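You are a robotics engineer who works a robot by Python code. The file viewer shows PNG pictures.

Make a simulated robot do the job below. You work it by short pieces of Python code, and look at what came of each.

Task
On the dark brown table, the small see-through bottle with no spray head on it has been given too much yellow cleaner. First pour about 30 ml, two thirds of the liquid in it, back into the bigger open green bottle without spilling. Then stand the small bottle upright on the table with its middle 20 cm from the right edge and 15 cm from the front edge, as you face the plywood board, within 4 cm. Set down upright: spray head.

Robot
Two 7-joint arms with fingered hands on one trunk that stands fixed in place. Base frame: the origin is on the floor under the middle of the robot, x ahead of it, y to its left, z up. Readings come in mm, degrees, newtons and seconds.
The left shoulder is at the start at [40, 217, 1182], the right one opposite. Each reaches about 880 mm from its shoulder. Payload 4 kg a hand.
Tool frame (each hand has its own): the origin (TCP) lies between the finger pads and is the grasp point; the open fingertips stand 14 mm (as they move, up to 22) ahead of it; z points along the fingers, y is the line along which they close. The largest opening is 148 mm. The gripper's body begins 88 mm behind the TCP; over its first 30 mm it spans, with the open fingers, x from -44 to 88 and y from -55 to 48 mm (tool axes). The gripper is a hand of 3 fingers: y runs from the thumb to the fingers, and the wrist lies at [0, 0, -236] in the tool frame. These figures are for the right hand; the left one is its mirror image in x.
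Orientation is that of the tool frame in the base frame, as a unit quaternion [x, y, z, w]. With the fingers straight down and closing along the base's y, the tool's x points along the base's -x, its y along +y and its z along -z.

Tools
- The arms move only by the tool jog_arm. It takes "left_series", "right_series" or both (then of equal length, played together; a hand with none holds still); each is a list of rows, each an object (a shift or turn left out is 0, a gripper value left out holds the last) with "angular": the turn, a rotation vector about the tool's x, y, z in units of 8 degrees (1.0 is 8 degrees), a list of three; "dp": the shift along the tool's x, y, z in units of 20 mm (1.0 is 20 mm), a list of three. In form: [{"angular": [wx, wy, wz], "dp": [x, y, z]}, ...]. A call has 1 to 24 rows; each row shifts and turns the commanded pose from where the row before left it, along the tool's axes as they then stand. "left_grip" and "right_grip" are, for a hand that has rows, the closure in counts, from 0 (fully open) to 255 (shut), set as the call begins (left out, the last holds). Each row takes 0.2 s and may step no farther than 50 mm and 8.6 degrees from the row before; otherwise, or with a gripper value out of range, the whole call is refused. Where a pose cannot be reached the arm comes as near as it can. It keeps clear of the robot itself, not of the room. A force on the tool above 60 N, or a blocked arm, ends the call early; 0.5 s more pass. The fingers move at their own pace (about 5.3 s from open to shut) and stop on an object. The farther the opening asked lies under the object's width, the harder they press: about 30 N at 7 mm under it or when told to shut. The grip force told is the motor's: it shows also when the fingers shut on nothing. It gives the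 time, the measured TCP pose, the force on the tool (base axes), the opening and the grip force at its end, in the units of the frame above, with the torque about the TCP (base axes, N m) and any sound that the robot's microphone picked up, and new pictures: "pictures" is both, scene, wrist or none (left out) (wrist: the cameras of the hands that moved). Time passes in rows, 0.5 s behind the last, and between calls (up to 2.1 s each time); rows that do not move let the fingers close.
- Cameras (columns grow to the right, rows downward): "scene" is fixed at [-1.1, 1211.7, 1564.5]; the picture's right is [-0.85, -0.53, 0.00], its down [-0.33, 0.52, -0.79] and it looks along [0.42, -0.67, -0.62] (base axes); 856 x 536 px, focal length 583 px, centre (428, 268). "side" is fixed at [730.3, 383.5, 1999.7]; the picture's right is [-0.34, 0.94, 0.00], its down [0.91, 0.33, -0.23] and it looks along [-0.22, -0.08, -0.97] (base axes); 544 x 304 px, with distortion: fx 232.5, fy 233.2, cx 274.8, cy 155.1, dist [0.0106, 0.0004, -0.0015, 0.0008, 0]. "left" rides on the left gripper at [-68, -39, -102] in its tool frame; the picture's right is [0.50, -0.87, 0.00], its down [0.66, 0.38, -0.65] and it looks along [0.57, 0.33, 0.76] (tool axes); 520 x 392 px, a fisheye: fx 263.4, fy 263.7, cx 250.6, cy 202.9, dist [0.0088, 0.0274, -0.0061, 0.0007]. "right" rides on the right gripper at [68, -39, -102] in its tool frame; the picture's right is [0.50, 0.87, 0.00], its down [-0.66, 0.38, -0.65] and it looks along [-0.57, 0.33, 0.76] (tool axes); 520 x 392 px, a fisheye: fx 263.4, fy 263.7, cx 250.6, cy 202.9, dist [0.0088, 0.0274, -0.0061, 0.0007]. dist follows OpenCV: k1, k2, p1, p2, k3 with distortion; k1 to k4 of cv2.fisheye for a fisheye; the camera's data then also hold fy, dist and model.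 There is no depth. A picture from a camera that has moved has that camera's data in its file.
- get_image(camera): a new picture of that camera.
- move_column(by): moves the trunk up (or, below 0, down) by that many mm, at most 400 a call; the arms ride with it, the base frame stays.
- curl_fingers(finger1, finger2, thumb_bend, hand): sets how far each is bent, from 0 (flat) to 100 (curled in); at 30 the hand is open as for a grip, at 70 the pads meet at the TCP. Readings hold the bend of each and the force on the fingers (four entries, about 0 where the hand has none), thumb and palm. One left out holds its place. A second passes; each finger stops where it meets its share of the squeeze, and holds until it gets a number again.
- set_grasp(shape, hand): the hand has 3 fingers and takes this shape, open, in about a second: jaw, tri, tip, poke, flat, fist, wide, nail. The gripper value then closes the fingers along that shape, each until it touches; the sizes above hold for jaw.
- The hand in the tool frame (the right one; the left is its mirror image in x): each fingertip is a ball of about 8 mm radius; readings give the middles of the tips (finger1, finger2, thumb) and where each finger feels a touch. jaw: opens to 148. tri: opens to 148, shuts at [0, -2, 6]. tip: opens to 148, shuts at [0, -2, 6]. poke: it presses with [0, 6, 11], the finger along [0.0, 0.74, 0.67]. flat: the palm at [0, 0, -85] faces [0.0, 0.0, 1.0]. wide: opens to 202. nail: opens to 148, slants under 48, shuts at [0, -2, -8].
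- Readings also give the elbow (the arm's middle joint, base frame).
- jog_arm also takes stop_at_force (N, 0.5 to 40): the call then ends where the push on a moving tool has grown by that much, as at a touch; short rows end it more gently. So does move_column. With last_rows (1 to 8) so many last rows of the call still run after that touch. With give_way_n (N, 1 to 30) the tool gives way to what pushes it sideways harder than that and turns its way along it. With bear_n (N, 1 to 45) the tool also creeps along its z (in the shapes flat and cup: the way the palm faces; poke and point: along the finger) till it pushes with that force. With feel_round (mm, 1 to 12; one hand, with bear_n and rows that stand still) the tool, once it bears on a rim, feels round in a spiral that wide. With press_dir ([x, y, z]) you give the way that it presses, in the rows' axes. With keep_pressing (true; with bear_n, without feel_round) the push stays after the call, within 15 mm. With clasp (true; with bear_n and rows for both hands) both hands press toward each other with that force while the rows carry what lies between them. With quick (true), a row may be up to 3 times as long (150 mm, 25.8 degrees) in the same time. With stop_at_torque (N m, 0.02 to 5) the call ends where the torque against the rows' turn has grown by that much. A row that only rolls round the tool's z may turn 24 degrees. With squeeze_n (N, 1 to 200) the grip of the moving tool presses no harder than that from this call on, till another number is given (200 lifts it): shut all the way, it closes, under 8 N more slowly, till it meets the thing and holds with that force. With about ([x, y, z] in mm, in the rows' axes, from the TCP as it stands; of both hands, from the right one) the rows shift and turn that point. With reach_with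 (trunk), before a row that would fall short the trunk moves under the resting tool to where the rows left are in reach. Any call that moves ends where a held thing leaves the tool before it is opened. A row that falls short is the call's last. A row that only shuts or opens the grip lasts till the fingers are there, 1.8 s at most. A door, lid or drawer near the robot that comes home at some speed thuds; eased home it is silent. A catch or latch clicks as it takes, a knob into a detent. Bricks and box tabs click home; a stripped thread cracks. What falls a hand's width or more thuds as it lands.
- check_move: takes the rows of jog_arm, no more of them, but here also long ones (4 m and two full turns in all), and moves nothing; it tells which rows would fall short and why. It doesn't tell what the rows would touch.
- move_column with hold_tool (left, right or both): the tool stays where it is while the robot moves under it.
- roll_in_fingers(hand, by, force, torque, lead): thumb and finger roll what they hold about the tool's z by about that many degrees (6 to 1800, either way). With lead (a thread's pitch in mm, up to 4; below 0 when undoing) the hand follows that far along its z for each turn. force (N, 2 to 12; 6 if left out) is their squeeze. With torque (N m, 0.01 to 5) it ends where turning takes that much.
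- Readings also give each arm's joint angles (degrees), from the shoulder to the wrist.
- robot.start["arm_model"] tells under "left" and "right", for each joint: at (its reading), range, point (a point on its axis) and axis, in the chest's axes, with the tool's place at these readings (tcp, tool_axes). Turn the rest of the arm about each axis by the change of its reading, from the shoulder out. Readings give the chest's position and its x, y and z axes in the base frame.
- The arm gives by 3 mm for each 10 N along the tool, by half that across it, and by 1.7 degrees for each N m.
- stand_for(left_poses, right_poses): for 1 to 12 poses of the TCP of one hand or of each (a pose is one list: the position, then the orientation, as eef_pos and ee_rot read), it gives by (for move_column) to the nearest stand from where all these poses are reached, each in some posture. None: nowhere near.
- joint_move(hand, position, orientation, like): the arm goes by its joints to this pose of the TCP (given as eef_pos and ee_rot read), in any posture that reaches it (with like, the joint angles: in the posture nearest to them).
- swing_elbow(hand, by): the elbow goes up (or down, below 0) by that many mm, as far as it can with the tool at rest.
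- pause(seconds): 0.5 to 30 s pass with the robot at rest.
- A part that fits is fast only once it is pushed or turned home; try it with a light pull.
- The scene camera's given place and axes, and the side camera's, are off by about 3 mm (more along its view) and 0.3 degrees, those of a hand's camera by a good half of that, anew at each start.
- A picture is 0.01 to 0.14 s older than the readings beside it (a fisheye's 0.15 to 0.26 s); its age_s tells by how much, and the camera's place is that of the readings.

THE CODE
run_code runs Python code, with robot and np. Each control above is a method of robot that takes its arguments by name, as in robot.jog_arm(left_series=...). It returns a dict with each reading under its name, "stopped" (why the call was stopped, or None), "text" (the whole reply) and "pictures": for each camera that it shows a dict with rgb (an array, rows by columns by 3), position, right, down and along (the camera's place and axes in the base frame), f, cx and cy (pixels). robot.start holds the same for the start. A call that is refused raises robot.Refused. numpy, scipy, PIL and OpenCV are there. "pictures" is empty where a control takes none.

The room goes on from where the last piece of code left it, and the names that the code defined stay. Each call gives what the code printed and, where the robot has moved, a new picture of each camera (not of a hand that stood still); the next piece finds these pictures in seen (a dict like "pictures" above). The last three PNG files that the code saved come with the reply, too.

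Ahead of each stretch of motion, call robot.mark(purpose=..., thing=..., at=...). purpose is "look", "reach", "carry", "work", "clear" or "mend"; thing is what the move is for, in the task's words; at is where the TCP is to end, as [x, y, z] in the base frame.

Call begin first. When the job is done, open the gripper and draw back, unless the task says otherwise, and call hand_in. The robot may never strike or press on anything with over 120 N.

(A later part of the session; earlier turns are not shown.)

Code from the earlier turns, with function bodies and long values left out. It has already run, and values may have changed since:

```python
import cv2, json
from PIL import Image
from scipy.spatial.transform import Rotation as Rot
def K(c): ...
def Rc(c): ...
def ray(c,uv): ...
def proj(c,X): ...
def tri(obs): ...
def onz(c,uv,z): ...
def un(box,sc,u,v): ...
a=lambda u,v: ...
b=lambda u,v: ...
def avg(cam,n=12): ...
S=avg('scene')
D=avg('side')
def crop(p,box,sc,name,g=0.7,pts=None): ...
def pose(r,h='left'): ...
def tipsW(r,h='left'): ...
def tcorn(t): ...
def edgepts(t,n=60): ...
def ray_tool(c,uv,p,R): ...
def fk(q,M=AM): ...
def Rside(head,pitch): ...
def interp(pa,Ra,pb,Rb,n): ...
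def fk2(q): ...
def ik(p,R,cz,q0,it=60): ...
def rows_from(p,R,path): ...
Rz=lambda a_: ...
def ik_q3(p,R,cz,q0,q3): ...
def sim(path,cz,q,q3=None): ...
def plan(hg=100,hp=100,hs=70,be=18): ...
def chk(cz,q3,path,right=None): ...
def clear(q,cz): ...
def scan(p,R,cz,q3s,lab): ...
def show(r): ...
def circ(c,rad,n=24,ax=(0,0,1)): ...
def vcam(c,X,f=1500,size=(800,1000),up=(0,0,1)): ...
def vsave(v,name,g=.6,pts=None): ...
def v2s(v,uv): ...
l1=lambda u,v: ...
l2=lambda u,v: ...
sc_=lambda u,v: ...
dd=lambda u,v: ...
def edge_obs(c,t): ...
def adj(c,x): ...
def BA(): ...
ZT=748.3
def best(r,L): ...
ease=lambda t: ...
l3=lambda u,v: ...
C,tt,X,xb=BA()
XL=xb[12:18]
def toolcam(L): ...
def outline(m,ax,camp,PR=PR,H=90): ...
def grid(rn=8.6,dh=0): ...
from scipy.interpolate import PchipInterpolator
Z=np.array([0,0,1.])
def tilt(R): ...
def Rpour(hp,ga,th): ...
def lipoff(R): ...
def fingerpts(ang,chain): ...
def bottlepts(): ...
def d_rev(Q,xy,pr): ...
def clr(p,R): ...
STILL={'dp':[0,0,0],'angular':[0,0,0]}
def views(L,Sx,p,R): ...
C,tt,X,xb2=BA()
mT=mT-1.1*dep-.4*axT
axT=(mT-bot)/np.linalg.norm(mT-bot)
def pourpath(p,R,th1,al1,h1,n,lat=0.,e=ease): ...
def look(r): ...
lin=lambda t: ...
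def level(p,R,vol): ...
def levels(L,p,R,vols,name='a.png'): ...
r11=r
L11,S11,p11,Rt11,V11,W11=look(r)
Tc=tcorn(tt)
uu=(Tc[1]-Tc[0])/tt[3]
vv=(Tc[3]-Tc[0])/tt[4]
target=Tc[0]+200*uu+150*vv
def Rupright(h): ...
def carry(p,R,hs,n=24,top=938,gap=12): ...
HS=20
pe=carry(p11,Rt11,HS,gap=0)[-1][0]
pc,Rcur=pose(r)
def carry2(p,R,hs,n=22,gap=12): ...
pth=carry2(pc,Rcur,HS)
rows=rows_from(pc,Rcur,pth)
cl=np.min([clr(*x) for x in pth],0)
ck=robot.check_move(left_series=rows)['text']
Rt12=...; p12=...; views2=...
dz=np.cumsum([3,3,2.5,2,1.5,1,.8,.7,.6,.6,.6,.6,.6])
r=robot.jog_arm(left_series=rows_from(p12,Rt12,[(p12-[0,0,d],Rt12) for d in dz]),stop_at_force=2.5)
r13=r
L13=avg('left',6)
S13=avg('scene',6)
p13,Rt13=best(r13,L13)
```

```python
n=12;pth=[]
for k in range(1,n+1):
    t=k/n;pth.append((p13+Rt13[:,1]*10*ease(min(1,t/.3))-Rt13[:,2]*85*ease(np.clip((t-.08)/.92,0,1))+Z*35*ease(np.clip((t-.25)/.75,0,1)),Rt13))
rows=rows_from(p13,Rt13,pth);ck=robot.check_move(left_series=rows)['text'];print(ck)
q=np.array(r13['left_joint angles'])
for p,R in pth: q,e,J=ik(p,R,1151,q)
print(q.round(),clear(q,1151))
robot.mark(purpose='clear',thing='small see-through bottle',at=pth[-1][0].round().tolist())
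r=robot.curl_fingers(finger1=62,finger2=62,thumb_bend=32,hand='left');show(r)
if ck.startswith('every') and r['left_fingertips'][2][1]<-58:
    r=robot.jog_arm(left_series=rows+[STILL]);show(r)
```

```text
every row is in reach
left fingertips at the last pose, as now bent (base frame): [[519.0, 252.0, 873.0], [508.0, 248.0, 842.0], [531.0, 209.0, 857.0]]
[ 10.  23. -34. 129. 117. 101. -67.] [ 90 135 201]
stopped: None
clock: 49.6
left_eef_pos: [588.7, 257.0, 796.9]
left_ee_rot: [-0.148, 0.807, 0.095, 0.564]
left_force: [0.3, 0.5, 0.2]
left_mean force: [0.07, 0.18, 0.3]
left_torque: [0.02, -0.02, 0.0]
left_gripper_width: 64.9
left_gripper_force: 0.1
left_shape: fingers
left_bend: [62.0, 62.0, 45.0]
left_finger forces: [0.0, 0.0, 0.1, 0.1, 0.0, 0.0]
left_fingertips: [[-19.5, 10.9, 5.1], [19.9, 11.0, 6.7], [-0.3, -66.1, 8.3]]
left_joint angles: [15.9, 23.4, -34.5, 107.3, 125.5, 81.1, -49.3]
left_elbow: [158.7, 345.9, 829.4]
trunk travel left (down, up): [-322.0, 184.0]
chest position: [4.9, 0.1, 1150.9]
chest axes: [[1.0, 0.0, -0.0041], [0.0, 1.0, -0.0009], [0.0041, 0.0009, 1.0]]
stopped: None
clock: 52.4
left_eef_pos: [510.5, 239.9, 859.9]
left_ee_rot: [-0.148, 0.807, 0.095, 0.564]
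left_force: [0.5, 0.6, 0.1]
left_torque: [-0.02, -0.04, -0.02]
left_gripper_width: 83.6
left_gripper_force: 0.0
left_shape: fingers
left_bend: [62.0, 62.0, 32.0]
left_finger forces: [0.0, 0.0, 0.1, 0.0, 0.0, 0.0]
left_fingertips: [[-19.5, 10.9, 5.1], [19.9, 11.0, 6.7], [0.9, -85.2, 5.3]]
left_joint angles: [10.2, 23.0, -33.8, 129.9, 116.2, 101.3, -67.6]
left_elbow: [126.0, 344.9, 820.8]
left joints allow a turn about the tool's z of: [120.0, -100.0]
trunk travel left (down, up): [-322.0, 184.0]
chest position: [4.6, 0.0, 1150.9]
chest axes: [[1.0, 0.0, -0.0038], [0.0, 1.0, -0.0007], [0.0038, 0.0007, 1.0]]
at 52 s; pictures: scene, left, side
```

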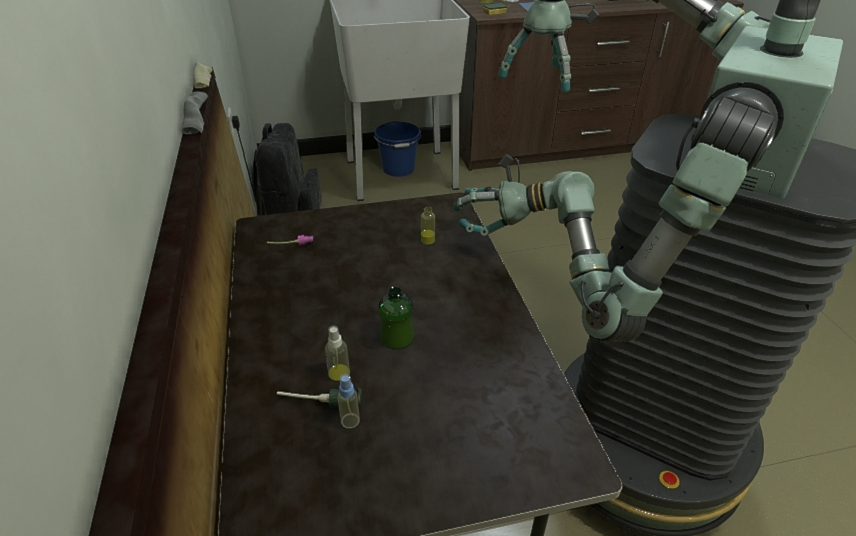

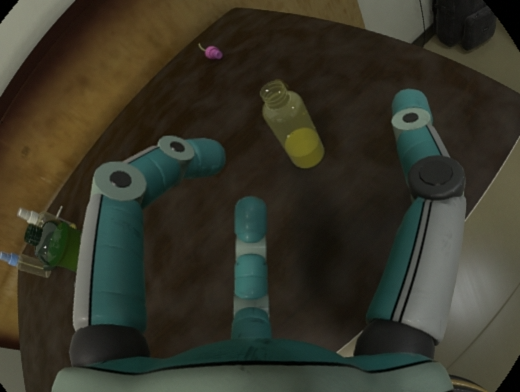

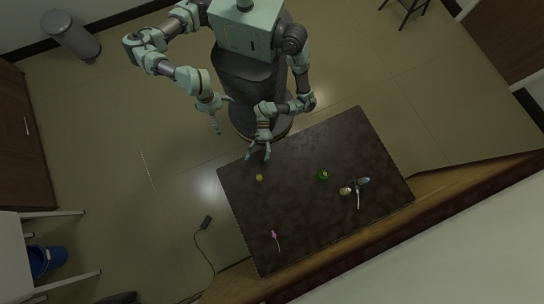

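```python
r14=r;L14=adj(avg('left',8),XL);S14=adj(avg('scene',12),xb[:6]);D14=avg('side',12)
m,e=tri([(L14,(272,89)),(S14,(428,209))]);print('mouth',m,e,'from right',(m-Tc[0])@uu,'from front',(m-Tc[0])@vv)
b0=np.r_[m[:2],ZT];V=vcam(L14,b0+[0,0,45],2400,(800,1100));vsave(V,'a.png',.6,np.vstack([outline(b0+90*Z,Z,L14['position']),circ(b0+18.6*Z,16.4,50)]))
def cr(p,box,sc):
    x0,y0,x1,y1=box;return (255*(np.clip(cv2.resize(p['f32'][y0:y1,x0:x1],None,fx=sc,fy=sc,interpolation=cv2.INTER_CUBIC),0,255)/255)**.6).astype(np.uint8)
Image.fromarray(np.hstack([cr(S,(255,190,465,440),4),cr(S14,(255,190,465,440),4)])).save('b.png')
pk=tri([(L14,(213,52)),(S14,(304,239))]);print('pink',pk)
Vp=vcam(L14,pk[0]+[15,15,0],5000,(700,600))
Image.fromarray(np.hstack([cr(D,(305,155,375,215),10),cr(D14,(305,155,375,215),10),cr(Vp,(0,0,700,600),1)])).save('c.png')
```

```text
mouth [598.4 245.2 837.9] [0.6, 0.6] from right 199.0266367668386 from front 147.08359928472385
pink (array([838.3, 413.2, 762.6]), [0.4, 0.4])
at 52 s; pictures: a.png, b.png
```

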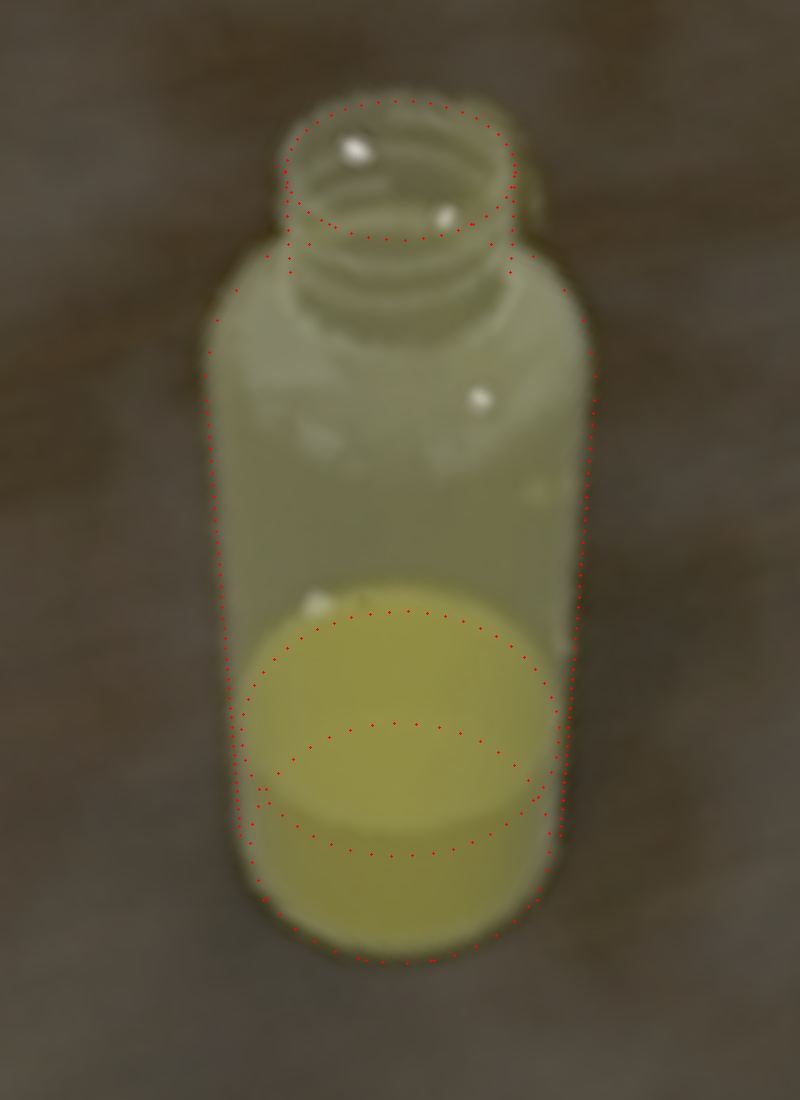

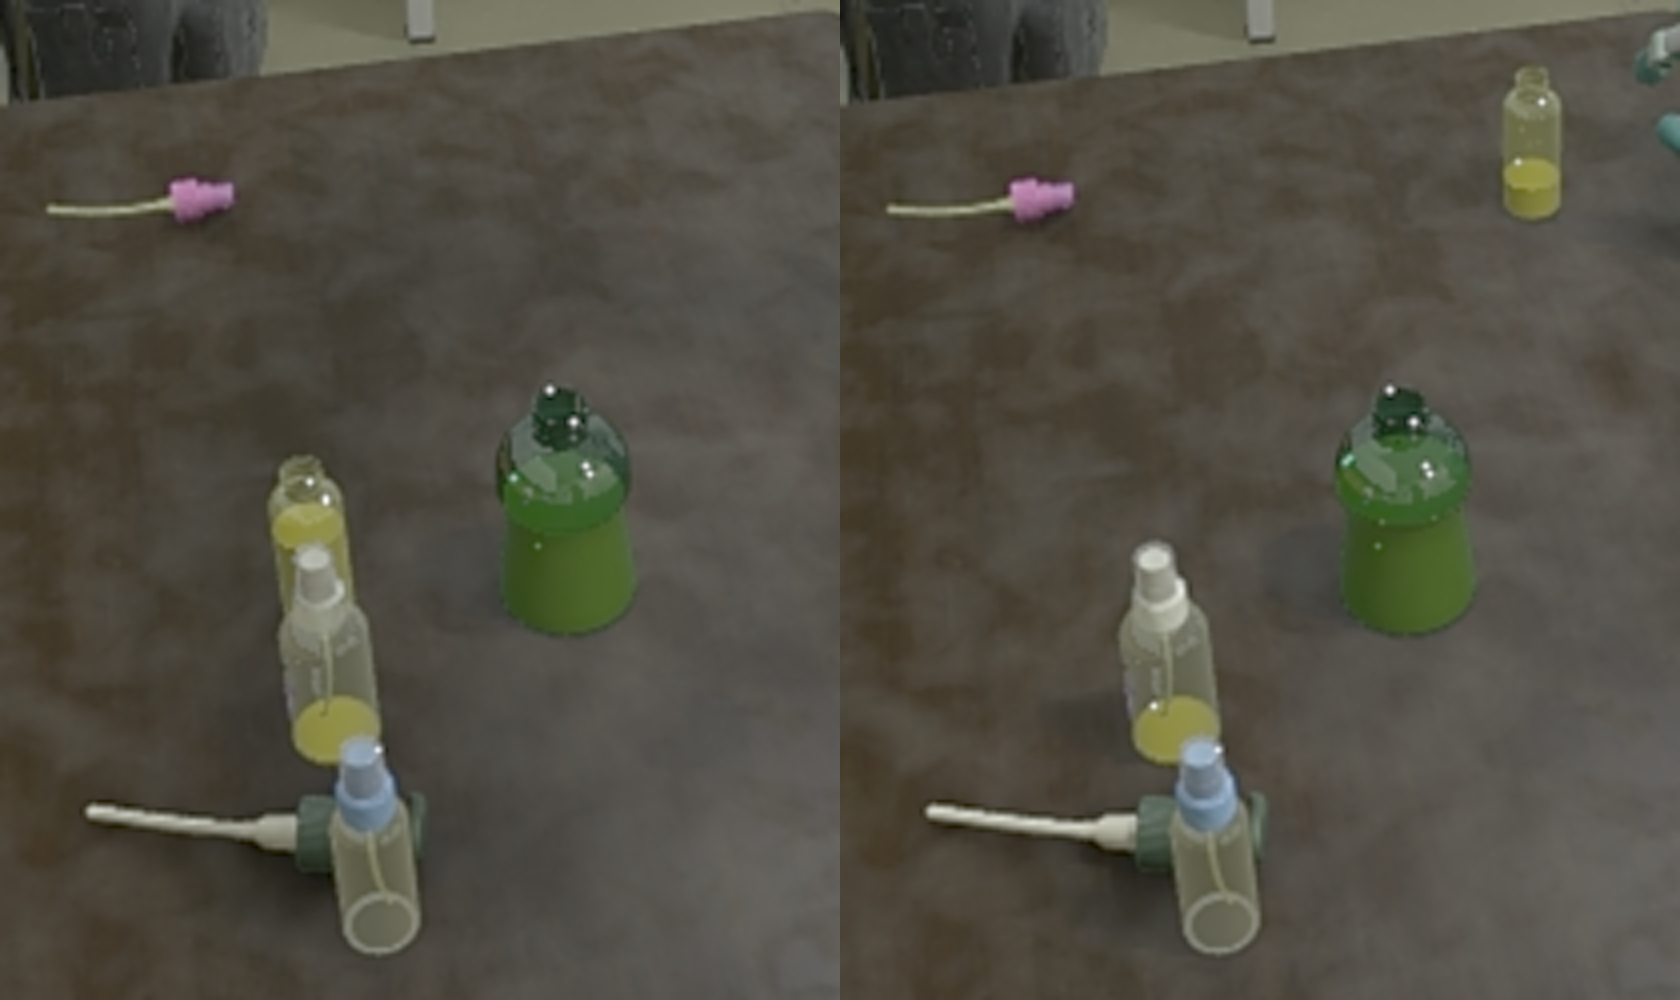

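Request:
hand_in()

```text
Handed in.
```

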